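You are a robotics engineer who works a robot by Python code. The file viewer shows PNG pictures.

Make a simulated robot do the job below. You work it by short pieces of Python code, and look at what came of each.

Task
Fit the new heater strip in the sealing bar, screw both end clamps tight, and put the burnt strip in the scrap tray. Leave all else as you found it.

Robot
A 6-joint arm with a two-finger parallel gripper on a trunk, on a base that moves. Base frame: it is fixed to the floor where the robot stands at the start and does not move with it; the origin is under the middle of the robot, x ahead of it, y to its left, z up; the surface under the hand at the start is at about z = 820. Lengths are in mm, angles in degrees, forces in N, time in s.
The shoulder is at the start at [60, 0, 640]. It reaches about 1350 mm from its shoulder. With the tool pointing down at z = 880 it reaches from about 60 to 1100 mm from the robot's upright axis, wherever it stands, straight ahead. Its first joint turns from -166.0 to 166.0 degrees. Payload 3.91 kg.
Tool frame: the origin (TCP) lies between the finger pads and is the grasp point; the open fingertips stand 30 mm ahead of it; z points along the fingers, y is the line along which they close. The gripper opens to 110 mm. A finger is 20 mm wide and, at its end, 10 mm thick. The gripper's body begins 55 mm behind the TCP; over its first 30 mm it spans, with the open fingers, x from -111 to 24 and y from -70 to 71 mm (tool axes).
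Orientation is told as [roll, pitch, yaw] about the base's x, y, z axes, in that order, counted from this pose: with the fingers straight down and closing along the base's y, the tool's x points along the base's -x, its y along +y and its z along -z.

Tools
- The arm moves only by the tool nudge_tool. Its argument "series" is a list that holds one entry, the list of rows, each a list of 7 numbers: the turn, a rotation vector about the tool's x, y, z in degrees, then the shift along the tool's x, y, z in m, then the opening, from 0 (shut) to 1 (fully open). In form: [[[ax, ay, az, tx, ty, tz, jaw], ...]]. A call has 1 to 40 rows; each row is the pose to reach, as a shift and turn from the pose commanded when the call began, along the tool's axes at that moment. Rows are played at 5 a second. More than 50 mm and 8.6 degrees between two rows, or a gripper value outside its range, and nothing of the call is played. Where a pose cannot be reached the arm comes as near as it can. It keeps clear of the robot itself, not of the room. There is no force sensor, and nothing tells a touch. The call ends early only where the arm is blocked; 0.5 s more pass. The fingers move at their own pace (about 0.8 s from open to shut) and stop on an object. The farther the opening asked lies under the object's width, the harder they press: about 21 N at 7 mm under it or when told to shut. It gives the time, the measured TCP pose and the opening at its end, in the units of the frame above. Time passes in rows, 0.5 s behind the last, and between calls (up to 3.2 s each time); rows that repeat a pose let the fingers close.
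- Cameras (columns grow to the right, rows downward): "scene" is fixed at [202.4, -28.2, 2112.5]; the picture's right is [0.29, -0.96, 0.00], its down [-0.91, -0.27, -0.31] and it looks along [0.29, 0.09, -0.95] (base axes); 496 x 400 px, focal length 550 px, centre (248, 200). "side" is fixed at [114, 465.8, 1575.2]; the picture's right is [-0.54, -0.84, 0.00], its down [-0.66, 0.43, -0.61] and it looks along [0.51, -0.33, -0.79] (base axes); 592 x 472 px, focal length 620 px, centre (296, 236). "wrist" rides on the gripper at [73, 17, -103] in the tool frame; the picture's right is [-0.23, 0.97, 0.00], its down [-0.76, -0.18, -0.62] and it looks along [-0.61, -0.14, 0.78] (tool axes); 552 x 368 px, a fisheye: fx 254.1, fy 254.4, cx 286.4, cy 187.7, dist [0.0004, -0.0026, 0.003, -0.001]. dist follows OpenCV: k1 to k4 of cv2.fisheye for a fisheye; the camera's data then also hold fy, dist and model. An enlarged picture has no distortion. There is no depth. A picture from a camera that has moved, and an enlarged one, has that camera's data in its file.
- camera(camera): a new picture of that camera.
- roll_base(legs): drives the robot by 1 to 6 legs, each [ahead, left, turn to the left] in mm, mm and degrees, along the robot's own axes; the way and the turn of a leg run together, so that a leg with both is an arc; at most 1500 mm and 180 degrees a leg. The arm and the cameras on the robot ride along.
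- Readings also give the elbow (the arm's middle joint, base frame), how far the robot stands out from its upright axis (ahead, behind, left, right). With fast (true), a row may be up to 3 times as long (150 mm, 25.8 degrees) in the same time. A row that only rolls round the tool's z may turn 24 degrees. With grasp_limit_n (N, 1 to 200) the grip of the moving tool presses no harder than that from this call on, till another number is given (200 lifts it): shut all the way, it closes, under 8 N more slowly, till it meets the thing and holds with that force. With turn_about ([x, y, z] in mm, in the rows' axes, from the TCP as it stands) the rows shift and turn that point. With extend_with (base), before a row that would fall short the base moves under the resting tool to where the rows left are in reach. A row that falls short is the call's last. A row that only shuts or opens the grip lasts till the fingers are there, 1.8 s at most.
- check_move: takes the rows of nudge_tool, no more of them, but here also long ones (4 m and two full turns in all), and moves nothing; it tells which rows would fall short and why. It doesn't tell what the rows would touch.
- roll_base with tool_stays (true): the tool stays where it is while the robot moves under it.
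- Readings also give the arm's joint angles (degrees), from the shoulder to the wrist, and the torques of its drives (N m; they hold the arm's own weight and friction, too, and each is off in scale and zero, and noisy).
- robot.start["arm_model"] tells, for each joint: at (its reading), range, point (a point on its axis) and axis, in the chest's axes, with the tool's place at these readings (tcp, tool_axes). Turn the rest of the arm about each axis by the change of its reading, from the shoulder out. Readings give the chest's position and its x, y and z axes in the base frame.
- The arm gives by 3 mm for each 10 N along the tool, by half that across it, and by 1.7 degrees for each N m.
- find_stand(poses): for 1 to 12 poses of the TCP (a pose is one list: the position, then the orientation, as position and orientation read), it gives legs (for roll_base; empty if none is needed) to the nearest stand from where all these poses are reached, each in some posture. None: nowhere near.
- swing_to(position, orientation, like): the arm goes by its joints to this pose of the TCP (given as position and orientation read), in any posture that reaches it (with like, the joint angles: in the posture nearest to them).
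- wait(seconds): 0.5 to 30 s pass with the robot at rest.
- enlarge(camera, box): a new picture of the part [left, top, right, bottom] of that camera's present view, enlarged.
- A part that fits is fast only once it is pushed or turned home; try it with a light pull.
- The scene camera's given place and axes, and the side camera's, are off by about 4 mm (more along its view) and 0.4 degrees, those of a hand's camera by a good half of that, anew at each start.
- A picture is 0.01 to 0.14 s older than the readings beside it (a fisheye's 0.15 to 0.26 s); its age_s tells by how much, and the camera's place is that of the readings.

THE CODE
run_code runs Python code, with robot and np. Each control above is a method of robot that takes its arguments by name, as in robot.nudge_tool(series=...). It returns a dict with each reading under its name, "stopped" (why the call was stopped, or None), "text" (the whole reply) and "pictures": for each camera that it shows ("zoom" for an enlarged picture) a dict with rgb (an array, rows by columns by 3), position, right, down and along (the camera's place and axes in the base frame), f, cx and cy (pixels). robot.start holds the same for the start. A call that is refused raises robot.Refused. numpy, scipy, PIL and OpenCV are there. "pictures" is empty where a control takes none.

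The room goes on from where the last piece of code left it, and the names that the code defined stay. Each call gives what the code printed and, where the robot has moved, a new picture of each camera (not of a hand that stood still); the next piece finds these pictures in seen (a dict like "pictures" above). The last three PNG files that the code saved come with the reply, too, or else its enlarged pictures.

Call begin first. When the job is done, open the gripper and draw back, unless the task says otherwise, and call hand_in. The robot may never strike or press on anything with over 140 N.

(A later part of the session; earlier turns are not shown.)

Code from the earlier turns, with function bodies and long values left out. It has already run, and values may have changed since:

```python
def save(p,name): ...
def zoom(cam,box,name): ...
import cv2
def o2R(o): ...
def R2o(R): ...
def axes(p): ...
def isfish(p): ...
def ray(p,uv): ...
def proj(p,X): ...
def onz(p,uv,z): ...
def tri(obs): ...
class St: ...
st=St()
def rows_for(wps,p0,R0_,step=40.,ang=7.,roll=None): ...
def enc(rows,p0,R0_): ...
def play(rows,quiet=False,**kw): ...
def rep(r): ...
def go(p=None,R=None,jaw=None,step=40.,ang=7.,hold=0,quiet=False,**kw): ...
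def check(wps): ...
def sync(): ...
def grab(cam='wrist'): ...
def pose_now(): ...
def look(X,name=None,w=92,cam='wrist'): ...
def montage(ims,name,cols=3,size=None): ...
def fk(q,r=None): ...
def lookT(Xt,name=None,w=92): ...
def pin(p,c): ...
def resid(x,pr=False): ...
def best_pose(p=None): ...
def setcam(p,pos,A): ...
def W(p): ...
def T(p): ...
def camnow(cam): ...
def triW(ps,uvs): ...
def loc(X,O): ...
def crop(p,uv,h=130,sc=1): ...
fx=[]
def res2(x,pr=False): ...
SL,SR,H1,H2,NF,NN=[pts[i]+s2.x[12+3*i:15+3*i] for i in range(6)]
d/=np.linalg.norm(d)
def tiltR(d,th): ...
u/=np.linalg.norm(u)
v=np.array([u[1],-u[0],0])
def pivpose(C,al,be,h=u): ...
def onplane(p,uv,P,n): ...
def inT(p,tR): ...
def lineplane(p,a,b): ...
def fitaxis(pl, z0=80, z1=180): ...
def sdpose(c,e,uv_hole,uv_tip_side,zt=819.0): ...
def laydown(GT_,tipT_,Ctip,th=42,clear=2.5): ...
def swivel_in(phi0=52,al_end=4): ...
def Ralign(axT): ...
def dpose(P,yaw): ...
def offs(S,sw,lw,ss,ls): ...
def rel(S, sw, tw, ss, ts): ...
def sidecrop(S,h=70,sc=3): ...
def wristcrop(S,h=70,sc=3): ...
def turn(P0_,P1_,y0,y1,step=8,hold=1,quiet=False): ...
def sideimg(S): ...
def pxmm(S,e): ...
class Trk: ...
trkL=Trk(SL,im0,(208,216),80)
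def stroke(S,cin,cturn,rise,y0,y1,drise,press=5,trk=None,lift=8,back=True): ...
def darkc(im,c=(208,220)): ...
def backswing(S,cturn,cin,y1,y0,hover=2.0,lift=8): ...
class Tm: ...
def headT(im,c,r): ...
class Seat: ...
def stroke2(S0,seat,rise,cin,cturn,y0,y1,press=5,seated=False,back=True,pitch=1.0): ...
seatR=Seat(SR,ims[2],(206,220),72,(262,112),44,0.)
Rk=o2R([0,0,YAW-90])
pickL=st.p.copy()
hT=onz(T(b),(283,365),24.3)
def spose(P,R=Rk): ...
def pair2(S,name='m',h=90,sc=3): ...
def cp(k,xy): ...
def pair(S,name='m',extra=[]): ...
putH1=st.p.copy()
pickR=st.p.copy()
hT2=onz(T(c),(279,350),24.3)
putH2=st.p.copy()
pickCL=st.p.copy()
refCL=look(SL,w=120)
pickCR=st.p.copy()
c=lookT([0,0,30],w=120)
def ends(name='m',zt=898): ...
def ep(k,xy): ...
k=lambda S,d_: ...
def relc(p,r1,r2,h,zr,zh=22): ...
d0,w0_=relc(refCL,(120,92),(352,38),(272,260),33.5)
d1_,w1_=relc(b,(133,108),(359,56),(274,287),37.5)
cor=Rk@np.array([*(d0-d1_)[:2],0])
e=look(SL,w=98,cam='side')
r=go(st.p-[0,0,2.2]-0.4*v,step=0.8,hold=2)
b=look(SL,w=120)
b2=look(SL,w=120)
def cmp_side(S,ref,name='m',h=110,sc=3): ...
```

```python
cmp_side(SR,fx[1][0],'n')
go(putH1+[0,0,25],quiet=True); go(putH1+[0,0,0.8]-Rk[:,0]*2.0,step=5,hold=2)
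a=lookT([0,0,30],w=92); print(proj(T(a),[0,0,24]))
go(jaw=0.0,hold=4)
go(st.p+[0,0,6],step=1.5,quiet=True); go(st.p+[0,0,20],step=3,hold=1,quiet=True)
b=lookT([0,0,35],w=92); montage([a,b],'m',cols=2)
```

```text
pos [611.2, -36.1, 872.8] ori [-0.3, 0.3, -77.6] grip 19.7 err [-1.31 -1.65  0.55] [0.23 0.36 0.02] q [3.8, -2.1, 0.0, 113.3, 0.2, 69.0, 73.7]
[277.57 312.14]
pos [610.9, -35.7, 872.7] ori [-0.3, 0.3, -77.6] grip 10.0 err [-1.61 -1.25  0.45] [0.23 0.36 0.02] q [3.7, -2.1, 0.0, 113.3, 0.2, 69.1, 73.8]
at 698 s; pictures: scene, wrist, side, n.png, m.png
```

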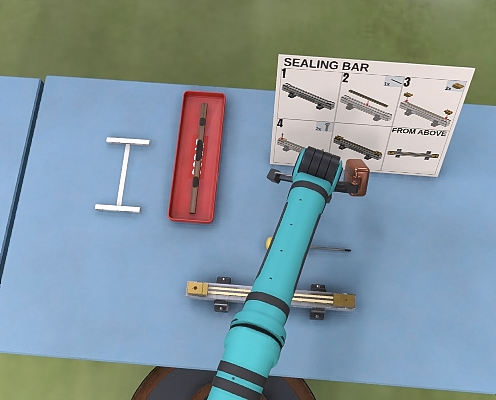

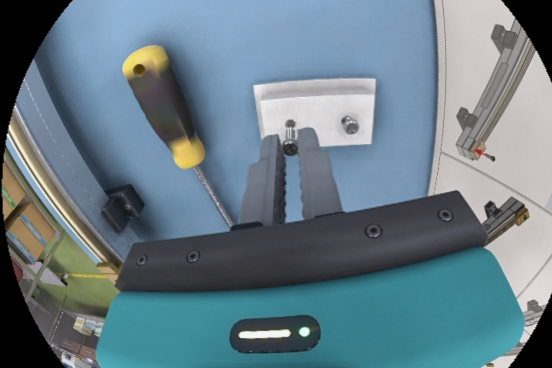

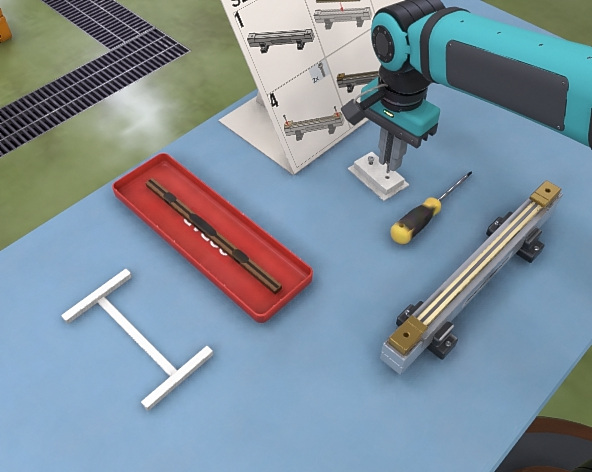

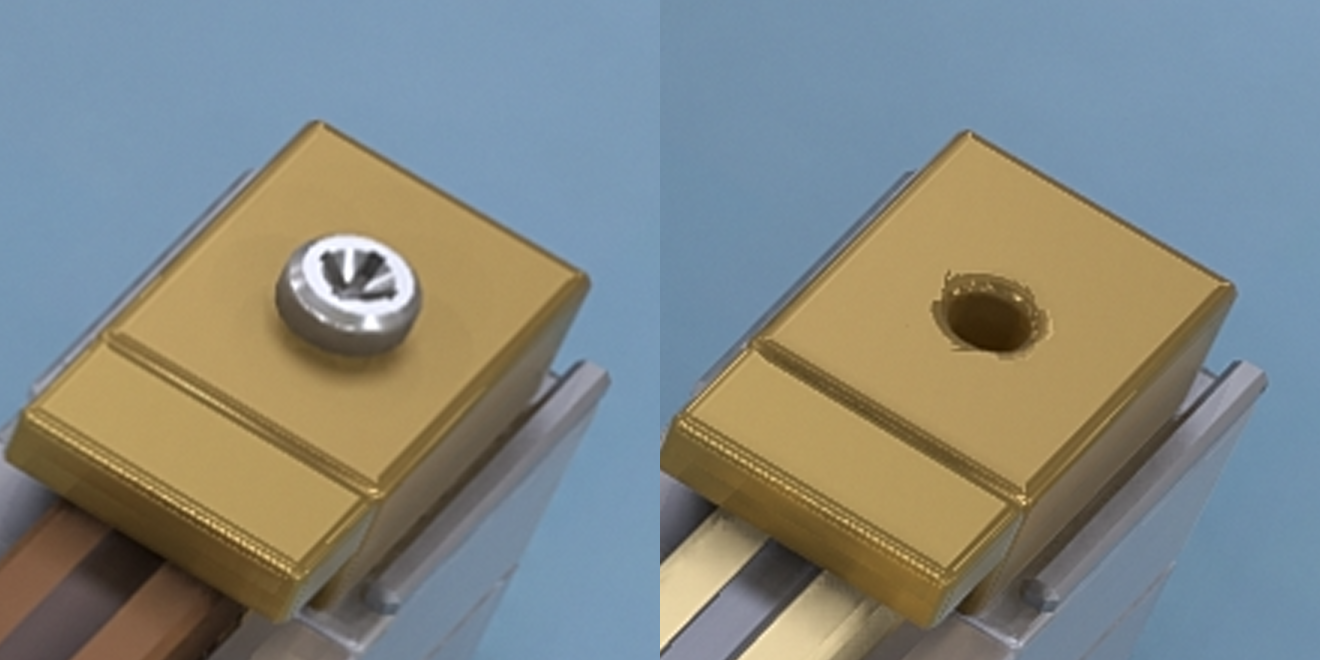

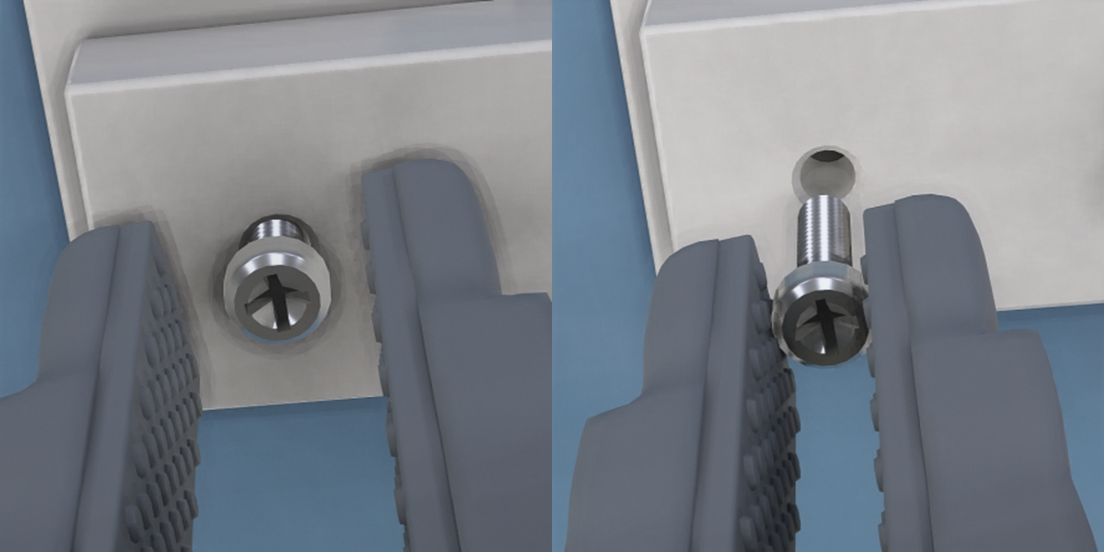

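```python
hT3=onz(T(b),(272,326),24.3); print(hT3,hT)
base=pickL+[0,0,22]-Rk@np.array([hT3[0]-hT[0],hT3[1]-hT[1],0]); print(base)
go(st.p+[0,0,90],quiet=True); go(base+[0,0,40],quiet=True); go(base,step=6,hold=2)
CLh=np.array([SL[0],SL[1],894.5]); pair2(CLh)
```

```text
[ 1.1  -0.28 24.3 ] [-3.63 -0.18 24.3 ]
[352.1  149.12 947.33]
pos [351.2, 150.1, 947.7] ori [-0.2, -0.1, -77.5] grip 10.0 err [-0.9   0.98  0.37] [-0.14  0.17  0.12] q [-27.3, -26.3, 0.0, 125.2, 0.1, 81.2, 104.9]
at 703 s; pictures: scene, wrist, side, m.png
```

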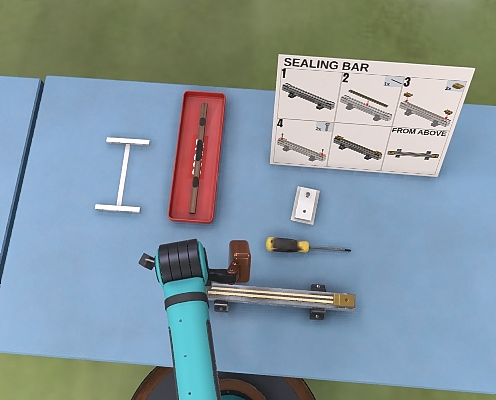

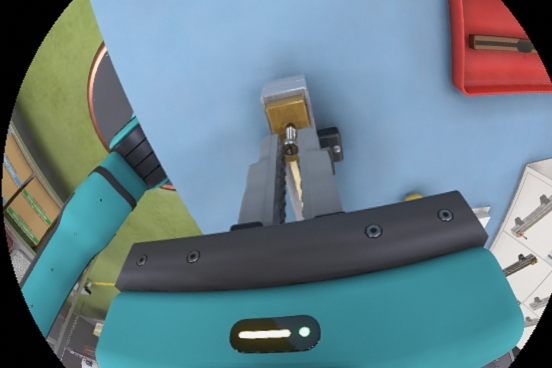

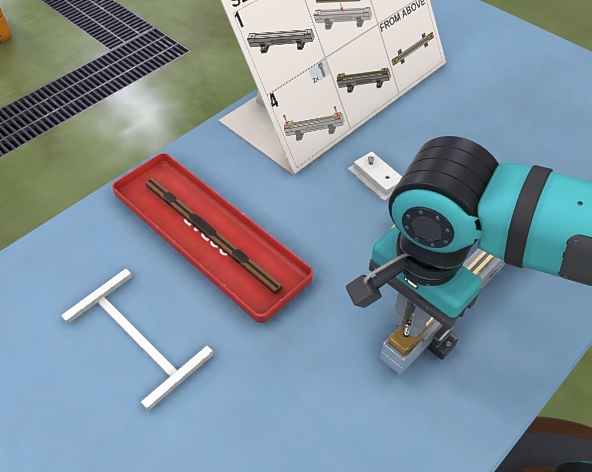

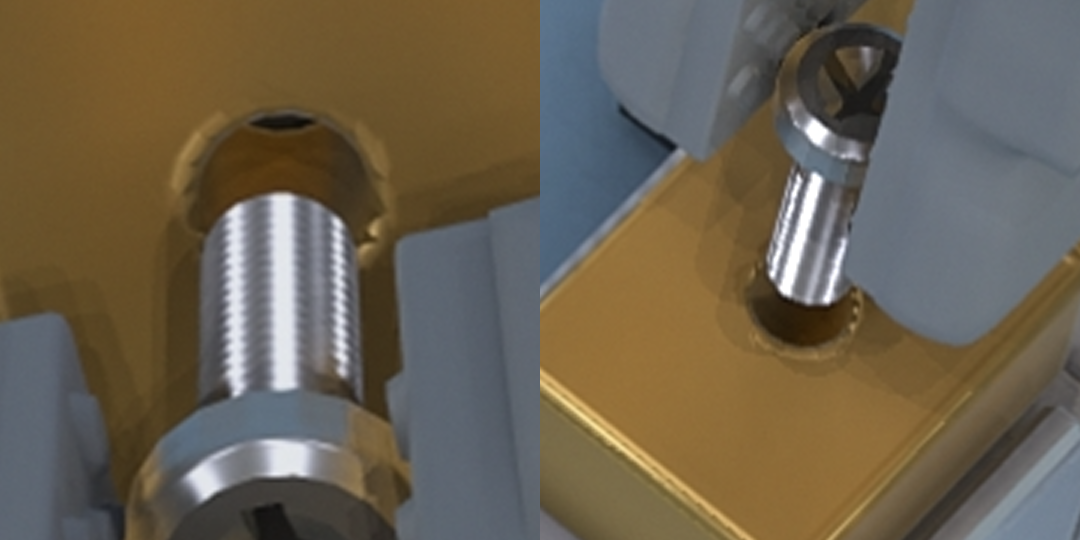

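```python
dd,er=rel(CLh,(283,205),(281,262),(263,303),(268,270)); print(dd,er)
go(st.p-np.array([dd[0],dd[1],0])*0.8,hold=1)
z0=st.p[2]-dd[2]
r=go([*st.p[:2],z0-4],step=1.5,hold=2); print(r['joint torques']); pair2(CLh,'n')
r=go([*st.p[:2],z0-12],step=1.5,hold=2); print(r['joint torques']); pair2(CLh,'m')
```

```text
[-0.15  0.52  5.58] [0.18 0.18]
pos [351.2, 149.7, 948.3] ori [-0.2, -0.1, -77.5] grip 10.0 err [-1.01  1.    0.97] [-0.14  0.17  0.12] q [-27.2, -26.2, 0.0, 125.1, 0.0, 81.3, 104.8]
pos [351.7, 148.3, 938.0] ori [-0.2, -0.1, -77.5] grip 10.0 err [-0.51 -0.4   0.25] [-0.14  0.17  0.12] q [-26.9, -26.2, 0.0, 126.1, 0.1, 80.3, 104.5]
[-3.18, -1.01, 0.7, -24.52, 0.09, 0.15, 0.2]
pos [350.8, 148.4, 931.5] ori [-0.2, -0.1, -77.5] grip 10.0 err [-1.41 -0.3   1.75] [-0.14  0.17  0.12] q [-27.0, -26.1, 0.0, 126.8, 0.0, 79.4, 104.6]
[-3.0, -0.32, 1.2, -24.31, 0.27, 0.22, 0.16]
at 708 s; pictures: scene, wrist, side, n.png, m.png
```

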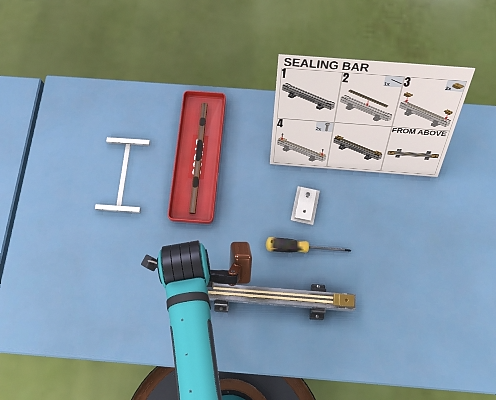

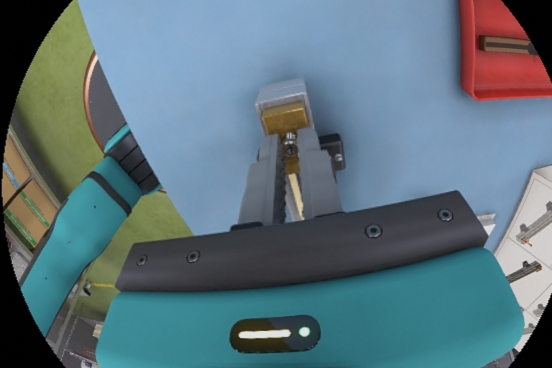

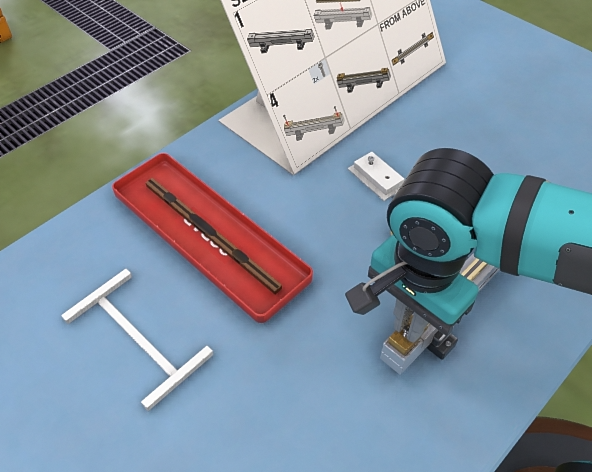

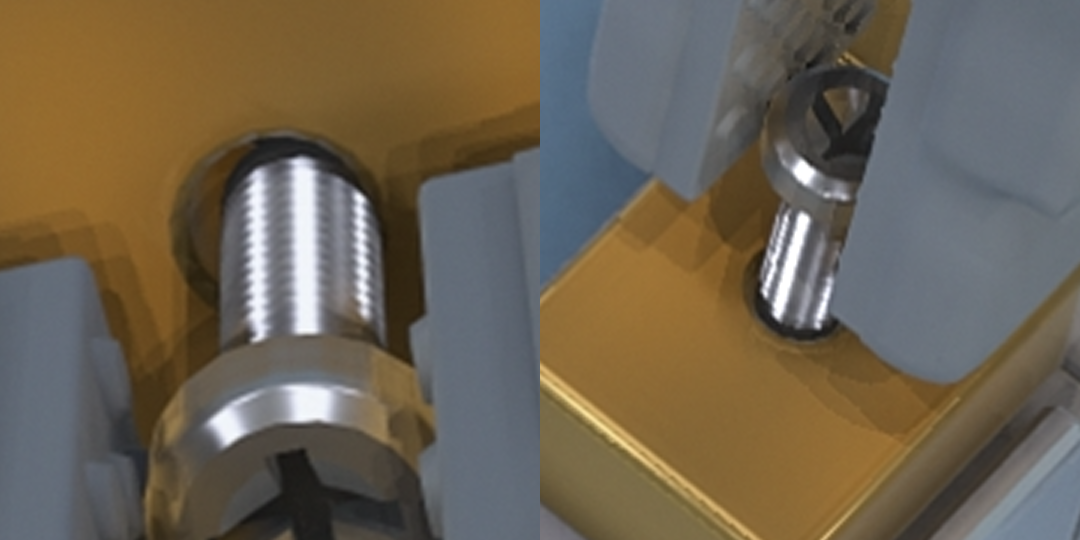

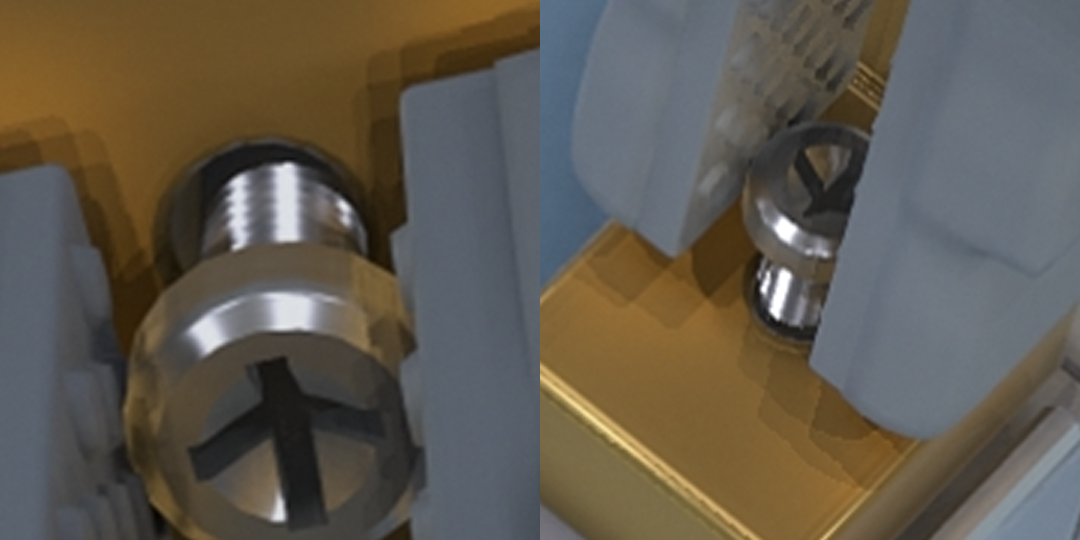

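```python
go(st.p-1.1*v+0.2*u,hold=1)
r=go([*st.p[:2],926.0],step=1,hold=2); print(r['joint torques']); pair2(CLh,'n')
r=go([*st.p[:2],925.0],step=1,hold=1); print(r['joint torques'])
go(jaw=0.18,hold=3,quiet=True); go(st.p+[0,0,20],step=5,quiet=True); a=look(SL,w=92)
go(st.p+[0,0,50],jaw=0.36,quiet=True)
go(pickCR+[0,0,70],quiet=True,hold=1)
im,e=sideimg(SL); print(trkL(im,e))
montage([a,cv2.resize(im,(552,552))],'m',cols=2)
```

```text
pos [350.7, 147.6, 930.1] ori [-0.2, 0.0, -77.5] grip 10.0 err [-0.4  -1.06  0.35] [-0.04  0.2   0.12] q [-27.0, -26.2, 0.0, 126.9, 0.1, 79.4, 104.6]
pos [349.0, 148.5, 926.3] ori [-0.2, -0.1, -77.5] grip 10.0 err [-2.1  -0.16  0.3 ] [-0.14  0.17  0.12] q [-27.2, -26.2, 0.0, 127.2, 0.0, 79.1, 104.8]
[-2.88, 0.14, 1.1, -24.12, 0.2, 0.27, 0.15]
pos [349.1, 148.2, 925.4] ori [-0.1, 0.0, -77.5] grip 10.1 err [-2.   -0.46  0.4 ] [-0.02  0.1   0.12] q [-27.1, -26.2, 0.0, 127.3, 0.1, 79.0, 104.7]
[-2.71, -0.63, 0.34, -23.28, 0.19, 0.52, 0.18]
(3.33, 0.06, 0.97)
at 716 s; pictures: scene, wrist, side, n.png, m.png
```

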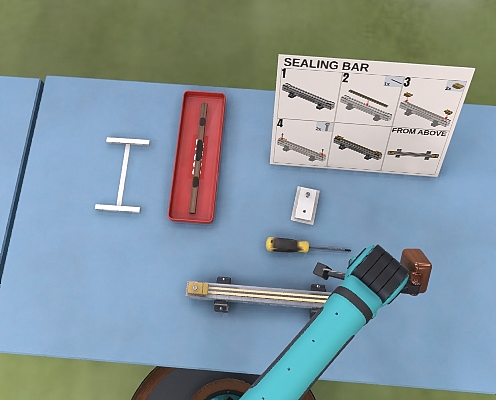

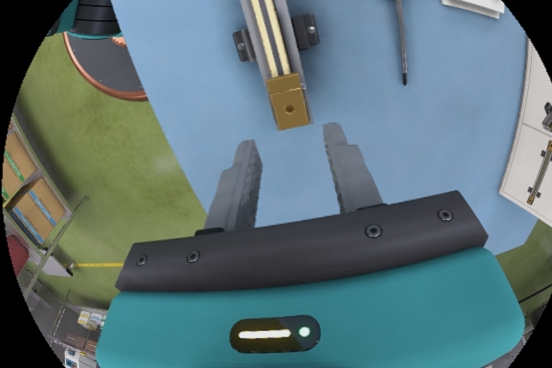

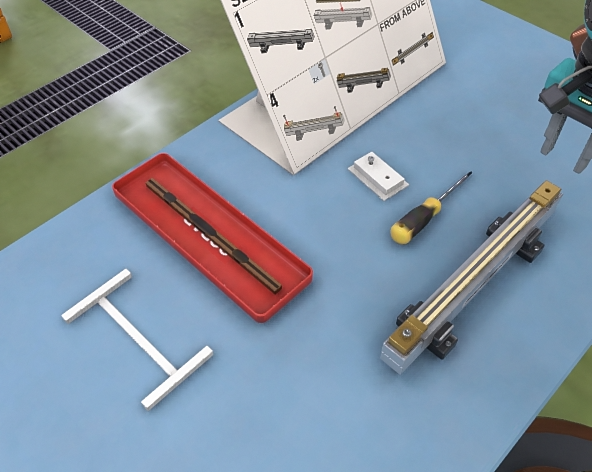

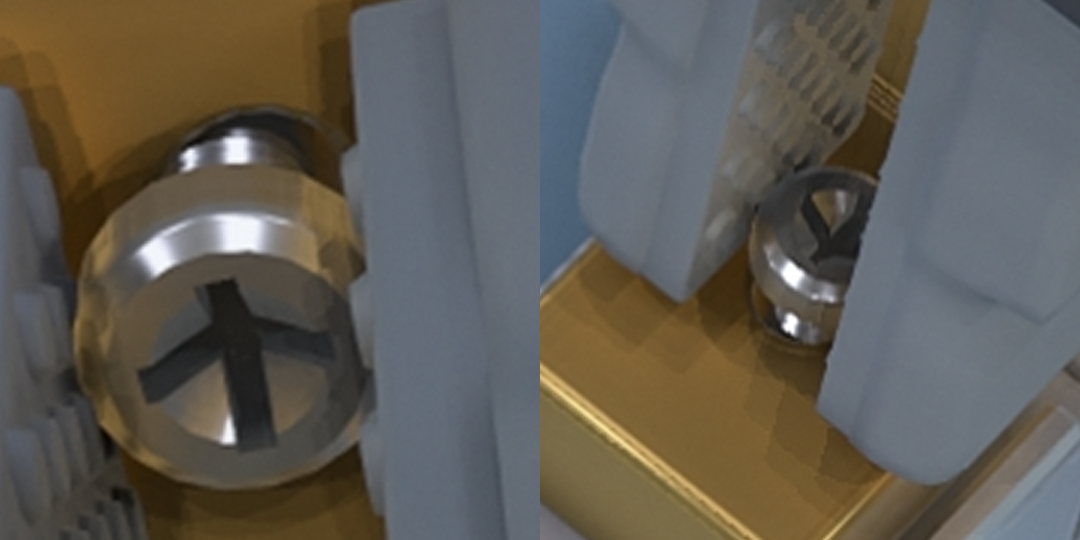

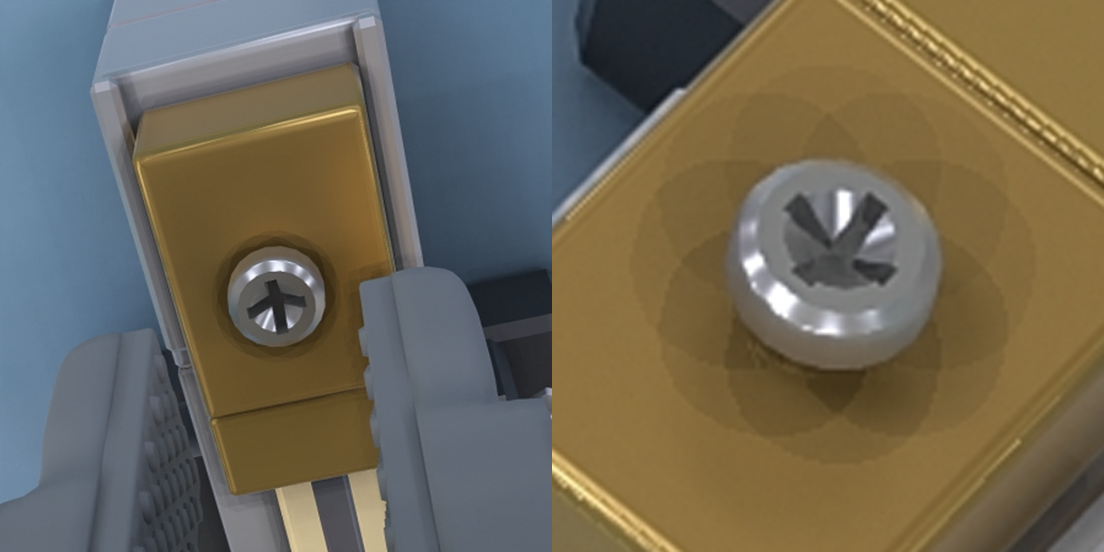

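```python
go(pickCR+[0.3,0,20],step=15,quiet=True); go(pickCR+[0.3,0,0.5],step=5,hold=1)
go(jaw=0.0,hold=4)
go(st.p+[0,0,0.8],hold=1,quiet=True)
a1,b1=cmp_side(SR,fx[1][0],None)
go(st.p-1.4*u,hold=2)
a2,b2=cmp_side(SR,fx[1][0],None); montage([a1,b1,b2],'m',size=560)
```

```text
pos [423.0, -176.8, 917.1] ori [-0.2, 0.1, -77.6] grip 40.3 err [-1.06 -0.54 -0.31] [0.05 0.22 0.02] q [26.0, -17.9, 0.0, 122.7, 0.0, 75.4, 51.7]
pos [423.0, -177.2, 917.0] ori [-0.3, 0.1, -77.6] grip 25.7 err [-1.06 -0.94 -0.41] [0.03 0.31 0.02] q [26.0, -17.9, 0.0, 122.7, 0.0, 75.4, 51.6]
pos [422.2, -177.5, 918.3] ori [-0.3, 0.1, -77.6] grip 25.7 err [-2.16  0.13  0.09] [0.03 0.31 0.02] q [26.1, -17.8, 0.0, 122.5, -0.1, 75.5, 51.5]
at 721 s; pictures: scene, wrist, side, m.png
```

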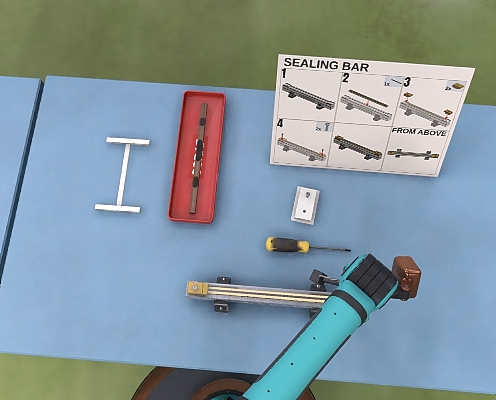

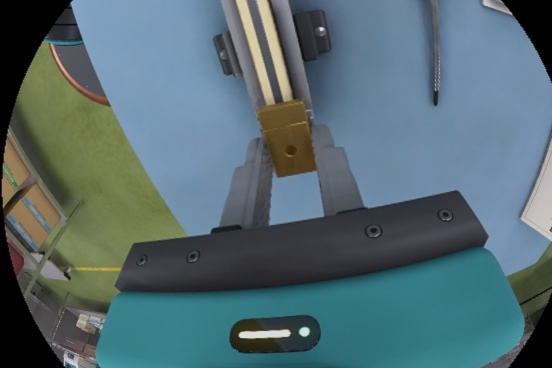

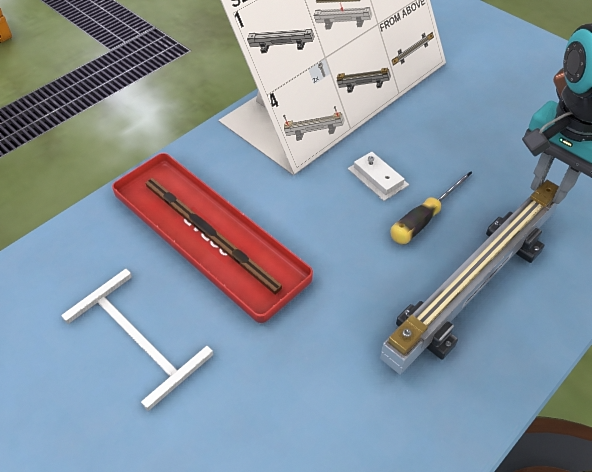

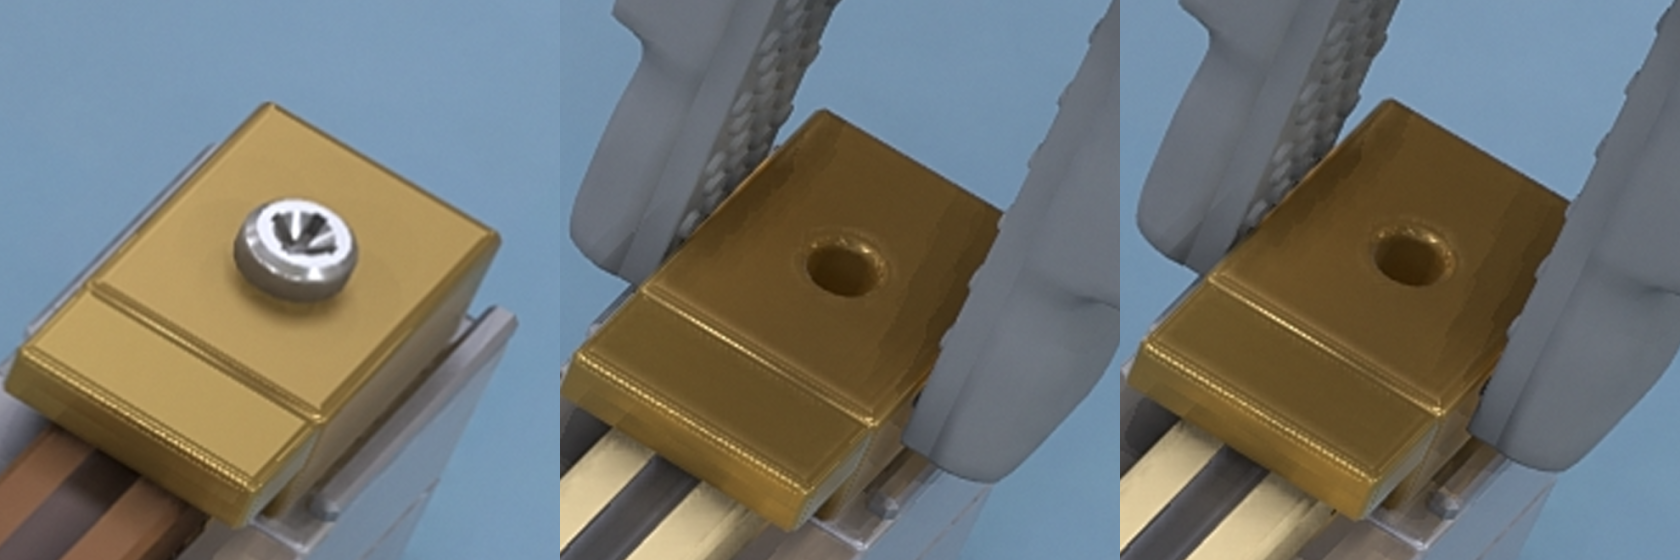

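```python
go(st.p-[0,0,1.2],hold=1,quiet=True); go(jaw=0.36,hold=3,quiet=True)
go(st.p+[0,0,25],step=6,quiet=True); go(st.p+[0,0,50],jaw=0.18,quiet=True)
go(putH2+[0,0,110],quiet=True); go(putH2+[0,0,25],quiet=True); go(putH2+[0,0,0.8]-Rk[:,0]*1.0,step=5,hold=2)
a1,b1=cmp_side(SR,fx[1][0],'n')
a=lookT([0,0,30],w=92); print(proj(T(a),[0,0,24]))
go(jaw=0.0,hold=4)
go(st.p+[0,0,6],step=1.5,quiet=True); go(st.p+[0,0,20],step=3,hold=1,quiet=True)
b=lookT([0,0,35],w=92); montage([a,b],'m',cols=2)
```

```text
pos [650.6, -31.1, 872.0] ori [-0.1, 0.1, -77.6] grip 19.7 err [-2.33 -0.31 -1.18] [0.08 0.12 0.02] q [3.1, 1.4, 0.0, 109.4, 0.1, 69.1, 74.4]
[277.57 312.14]
pos [650.6, -31.6, 871.8] ori [-0.2, 0.1, -77.6] grip 9.8 err [-2.33 -0.81 -1.38] [0.05 0.22 0.02] q [3.2, 1.5, 0.0, 109.4, 0.1, 69.2, 74.4]
at 735 s; pictures: scene, wrist, side, n.png, m.png
```

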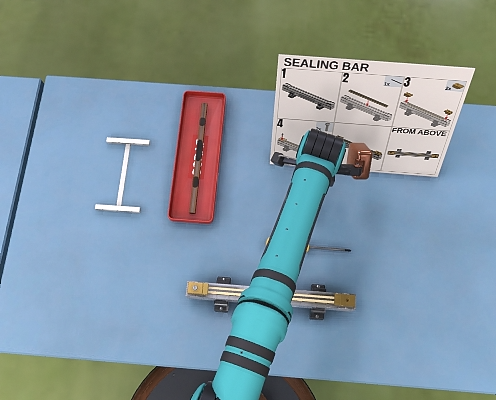

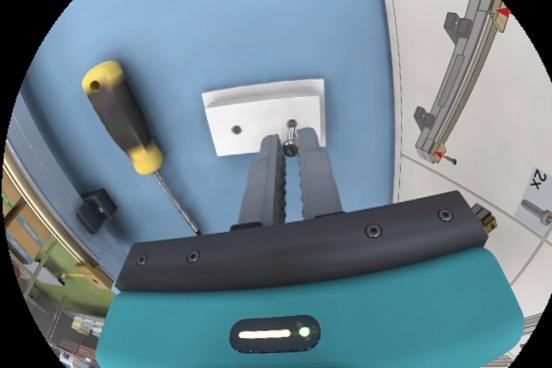

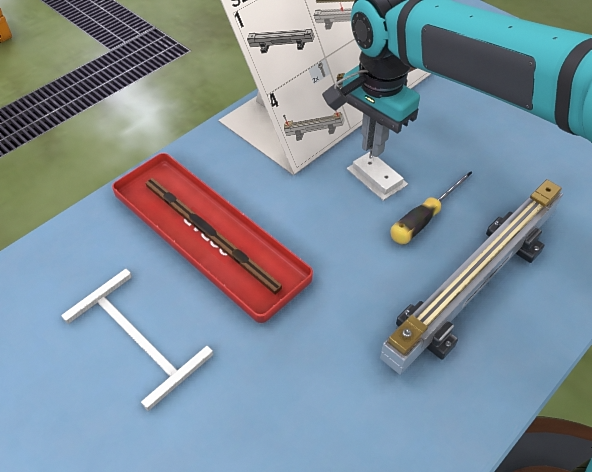

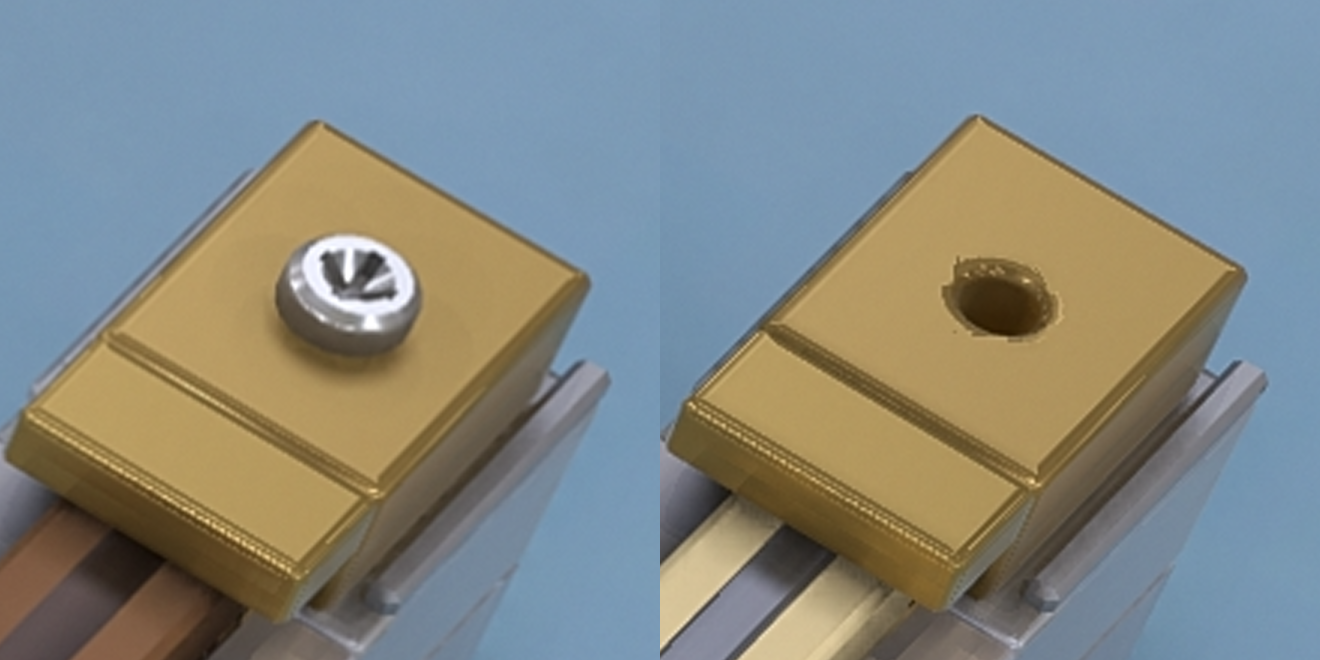

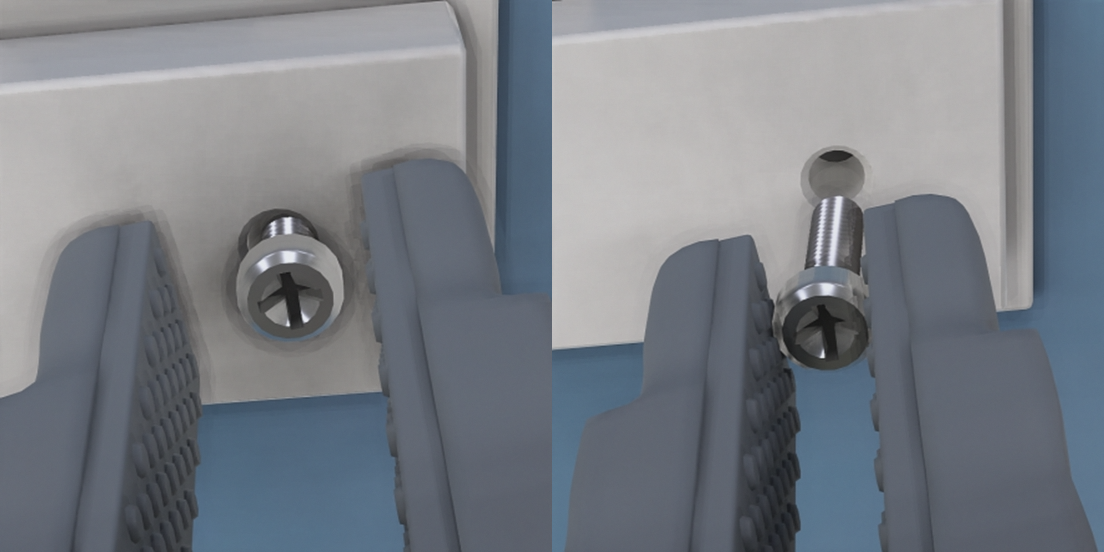

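```python
hT4=onz(T(b),(274,331),24.3); eT4=onz(T(b),(286,221),47); eT2=onz(T(c),(280,241),47) if False else None; print(hT4,eT4,hT2)
base=pickR+[0,0,22]-Rk@np.array([hT4[0]-hT2[0],1.2,0]); print(base)
go(st.p+[0,0,90],quiet=True); go(base+[0,0,40],quiet=True); go(base,step=6,hold=2)
CRh=np.array([SR[0],SR[1],895.]); pair2(CRh)
```

```text
[ 0.49 -0.21 24.3 ] [ 1.02  1.66 47.  ] [-1.79 -0.2  24.3 ]
[ 424.21 -179.15  946.21]
pos [423.3, -178.9, 946.2] ori [-0.2, 0.1, -77.6] grip 9.8 err [-0.91  0.25 -0.01] [0.05 0.22 0.02] q [26.3, -18.2, 0.0, 119.9, 0.0, 78.5, 51.3]
at 740 s; pictures: scene, wrist, side, m.png
```

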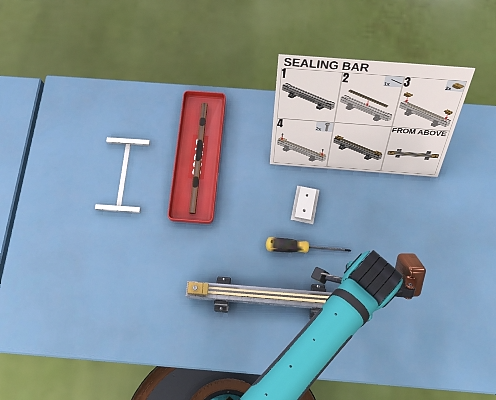

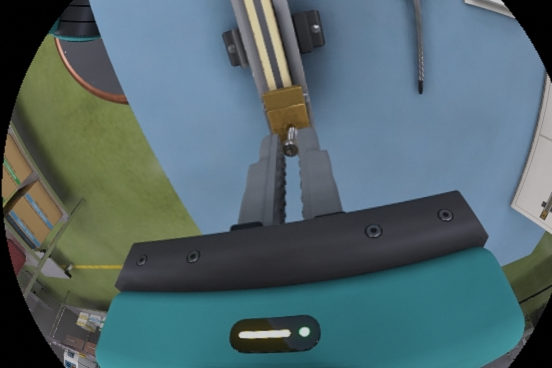

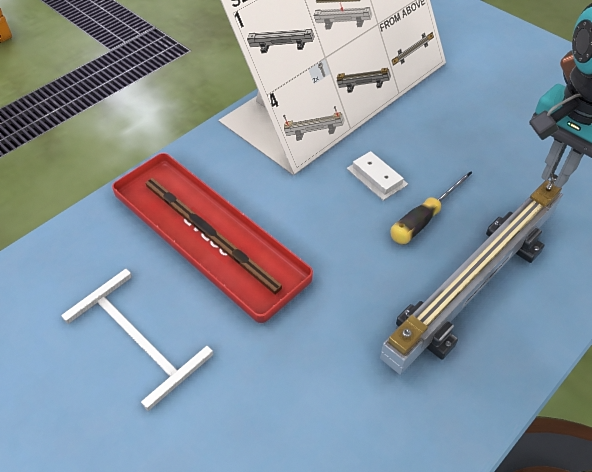

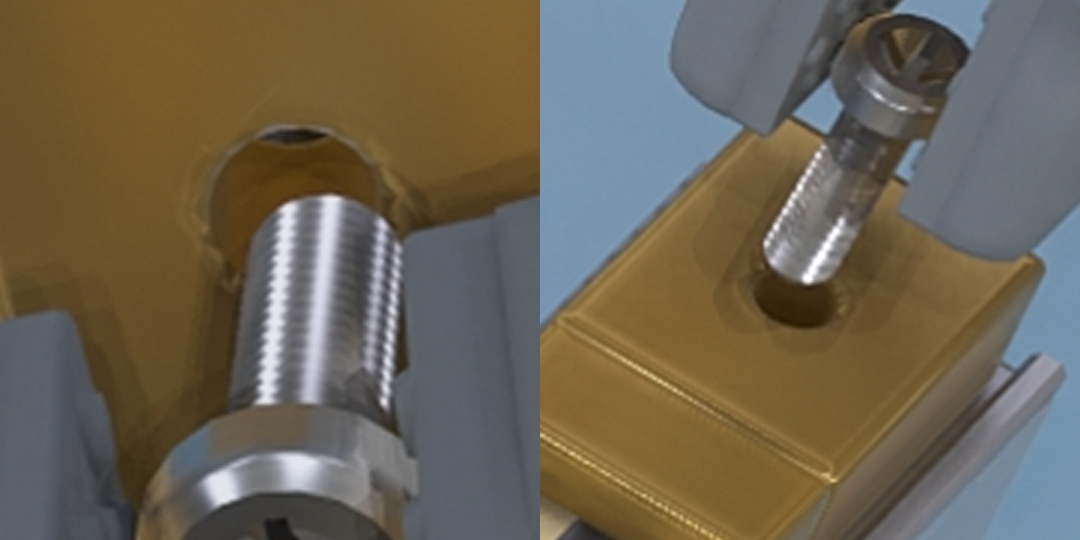

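```python
dd,er=rel(CRh,(298,215),(326,262),(260,294),(264,256)); print(dd,er)
endW=st.p+Rk@eT4
axs=np.array([0.3,1.7,22.7]); axs/=np.linalg.norm(axs); Rs_=Rk@Ralign(axs); print(Rs_@axs)
endW=endW-np.array([dd[0],dd[1],0])
go(endW-Rs_@eT4,Rs_,ang=2,hold=2); pair2(CRh)
```

```text
[ 1.09 -0.22  3.44] [0.1 0.1]
[ 0.  0. -1.]
pos [424.8, -175.9, 945.0] ori [-4.3, -0.7, -77.5] grip 9.8 err [-1.62  1.66 -1.21] [0.05 0.03 0.09] q [24.3, -17.1, 0.0, 119.1, -3.1, 81.0, 53.8]
at 741 s; pictures: scene, wrist, side, m.png
```

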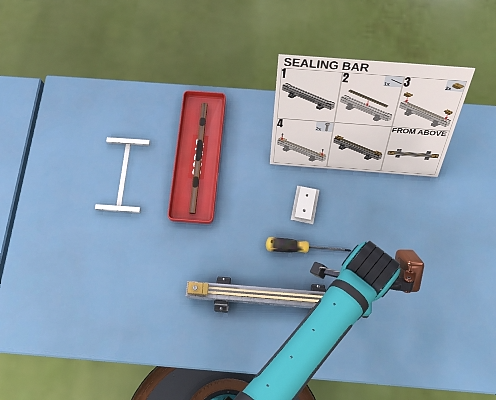

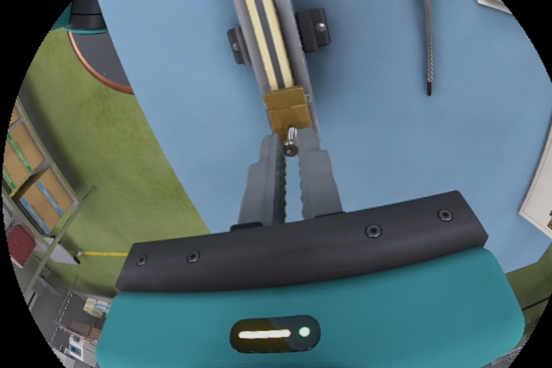

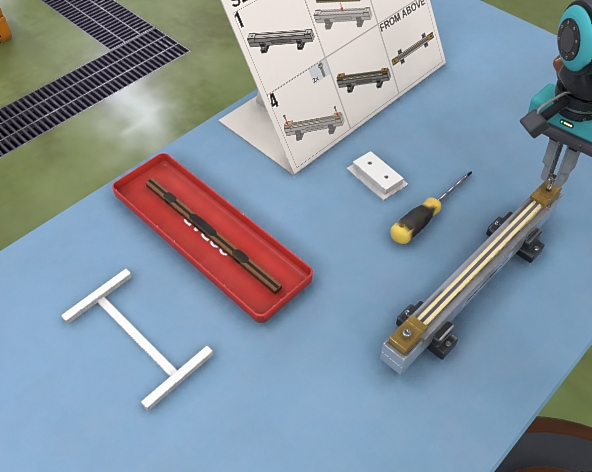

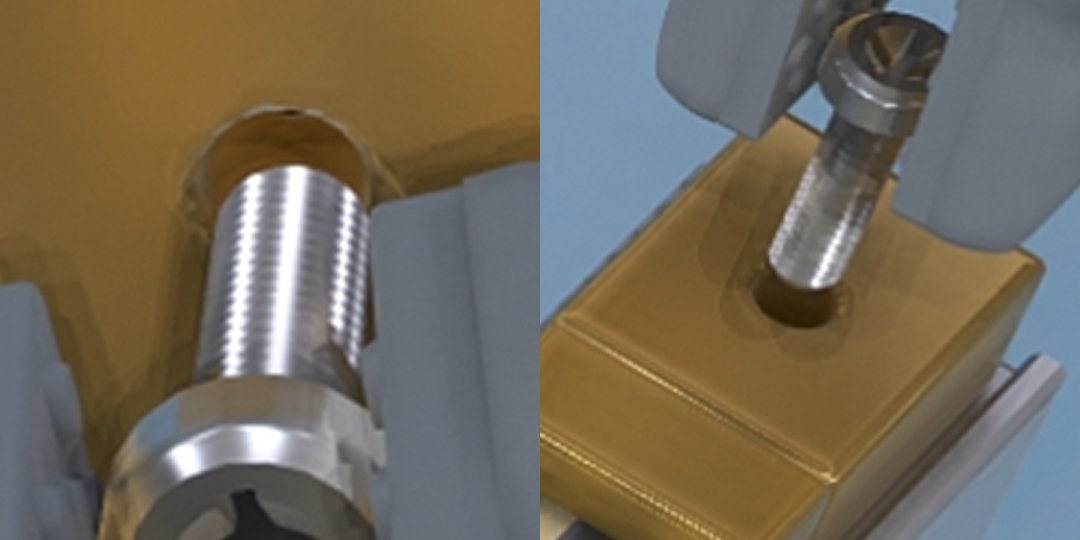

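```python
dd,er=rel(CRh,(286,196),(293,233),(260,294),(269,260)); print(dd,er)
go(st.p-np.array([dd[0],dd[1],0])*0.6+0.4*u-0.2*v,hold=1)
z0=st.p[2]-dd[2]
r=go([*st.p[:2],z0-5],step=1.5,hold=1); print(r['joint torques'])
r=go([*st.p[:2],z0-13],step=1.5,hold=1); print(r['joint torques']); pair2(CRh,'n')
r=go([*st.p[:2],z0-16],step=1,hold=1); print(r['joint torques'])
go(jaw=0.18,hold=3,quiet=True); go(st.p+[0,0,20],step=5,quiet=True); go(st.p+[0,0,10],Rk,quiet=True,hold=1); a=look(SR,w=92)
go(st.p+[0,0,60],jaw=0.5,quiet=True); go([500,-130,1030],quiet=True,hold=1)
o=seatR(); print(o['rise'],o['q'],seatR.h(o['im']))
montage([a,cv2.resize(o['im'],(552,552))],'m',cols=2)
```

```text
[0.42 0.44 3.96] [0.08 0.08]
pos [425.5, -177.2, 945.7] ori [-4.5, -0.6, -77.6] grip 9.8 err [-0.39  0.28 -0.51] [ 0.1   0.25 -0.01] q [24.3, -17.0, 0.0, 119.1, -3.2, 81.0, 53.8]
pos [425.0, -177.8, 936.4] ori [-4.5, -0.6, -77.6] grip 9.8 err [-0.89 -0.32 -0.86] [ 0.1   0.25 -0.01] q [24.5, -16.9, 0.0, 120.0, -3.2, 80.1, 53.8]
[-3.06, -9.62, 1.04, -24.62, 0.16, 0.2, 0.13]
pos [424.2, -177.9, 928.0] ori [-4.4, -0.7, -77.6] grip 9.8 err [-1.69 -0.42 -1.26] [ 0.03  0.13 -0.01] q [24.4, -16.8, 0.0, 120.7, -3.2, 79.2, 53.9]
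[-3.66, -9.66, 1.04, -24.58, 0.13, 0.16, 0.26]
pos [424.6, -178.2, 924.9] ori [-4.5, -0.6, -77.6] grip 9.9 err [-1.29 -0.72 -1.36] [ 0.1   0.25 -0.01] q [24.4, -16.7, 0.0, 120.9, -3.2, 78.9, 53.9]
[-3.95, -7.47, 1.05, -23.62, 0.52, -0.01, 0.19]
3.97 (0.98, 0.78) (array([222, 187]), 0.9761595726013184)
at 751 s; pictures: scene, wrist, side, n.png, m.png
```

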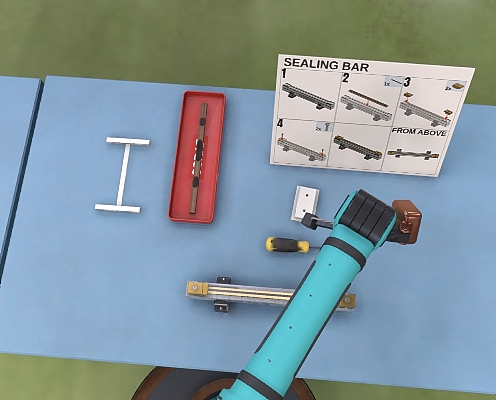

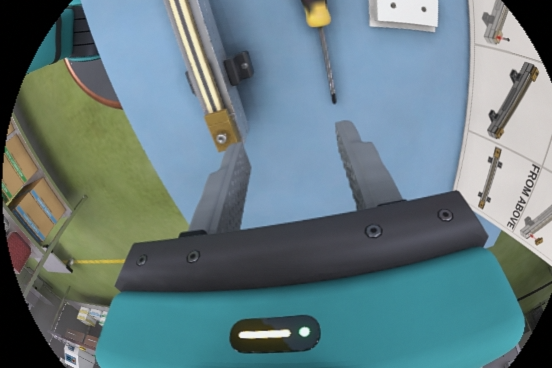

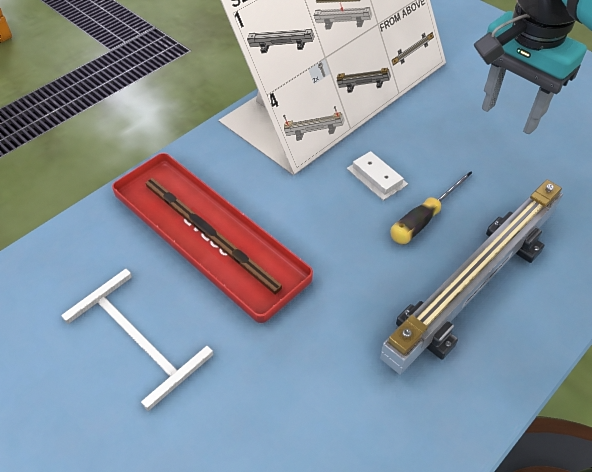

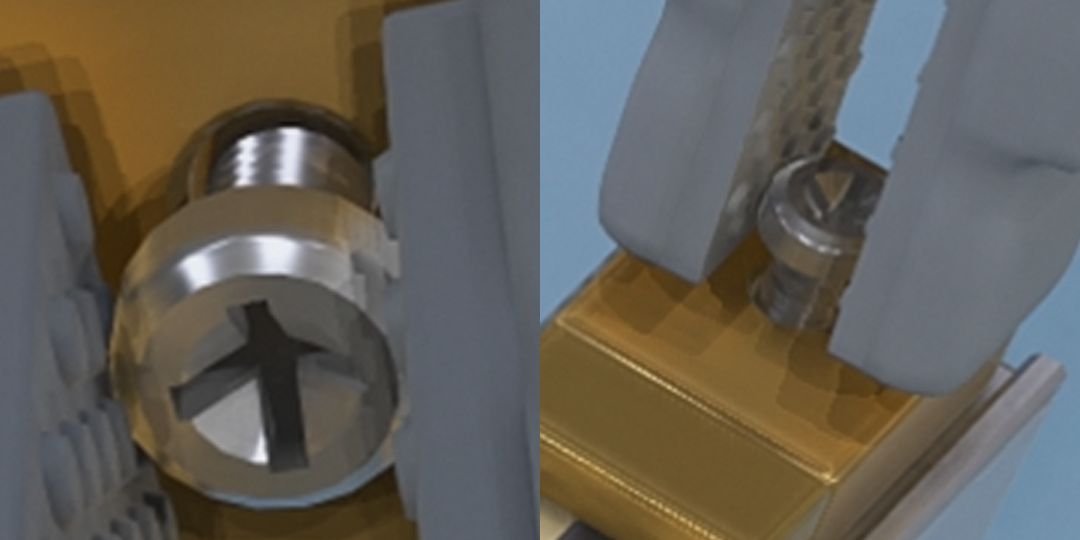

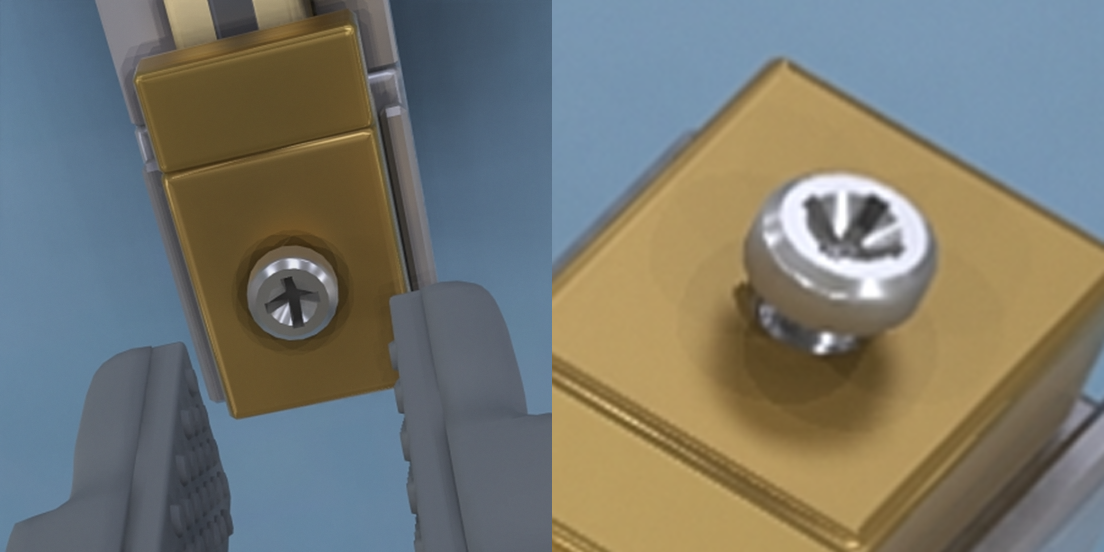

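```python
go([480,200,1040],[0,0,-79],quiet=True)
f=look([528,-60,835],w=110,cam='scene')
go([505,50,1000],[0,0,-79],quiet=True)
Rg=tiltR(d,55); go(np.array([515,-3,835.6])-Rg[:,2]*95,Rg,hold=2)
a=look([520,-30,835],w=150); montage([a,f],'m',cols=2)
```

```text
pos [504.6, 49.9, 914.4] ori [0.1, -34.9, -79.2] grip 54.7 err [-0.07 -0.6   0.98] [ 0.11 -0.06 -0.07] q [-21.4, -12.1, 0.0, 122.2, -34.9, 79.3, 110.1]
at 757 s; pictures: scene, wrist, side, m.png
```

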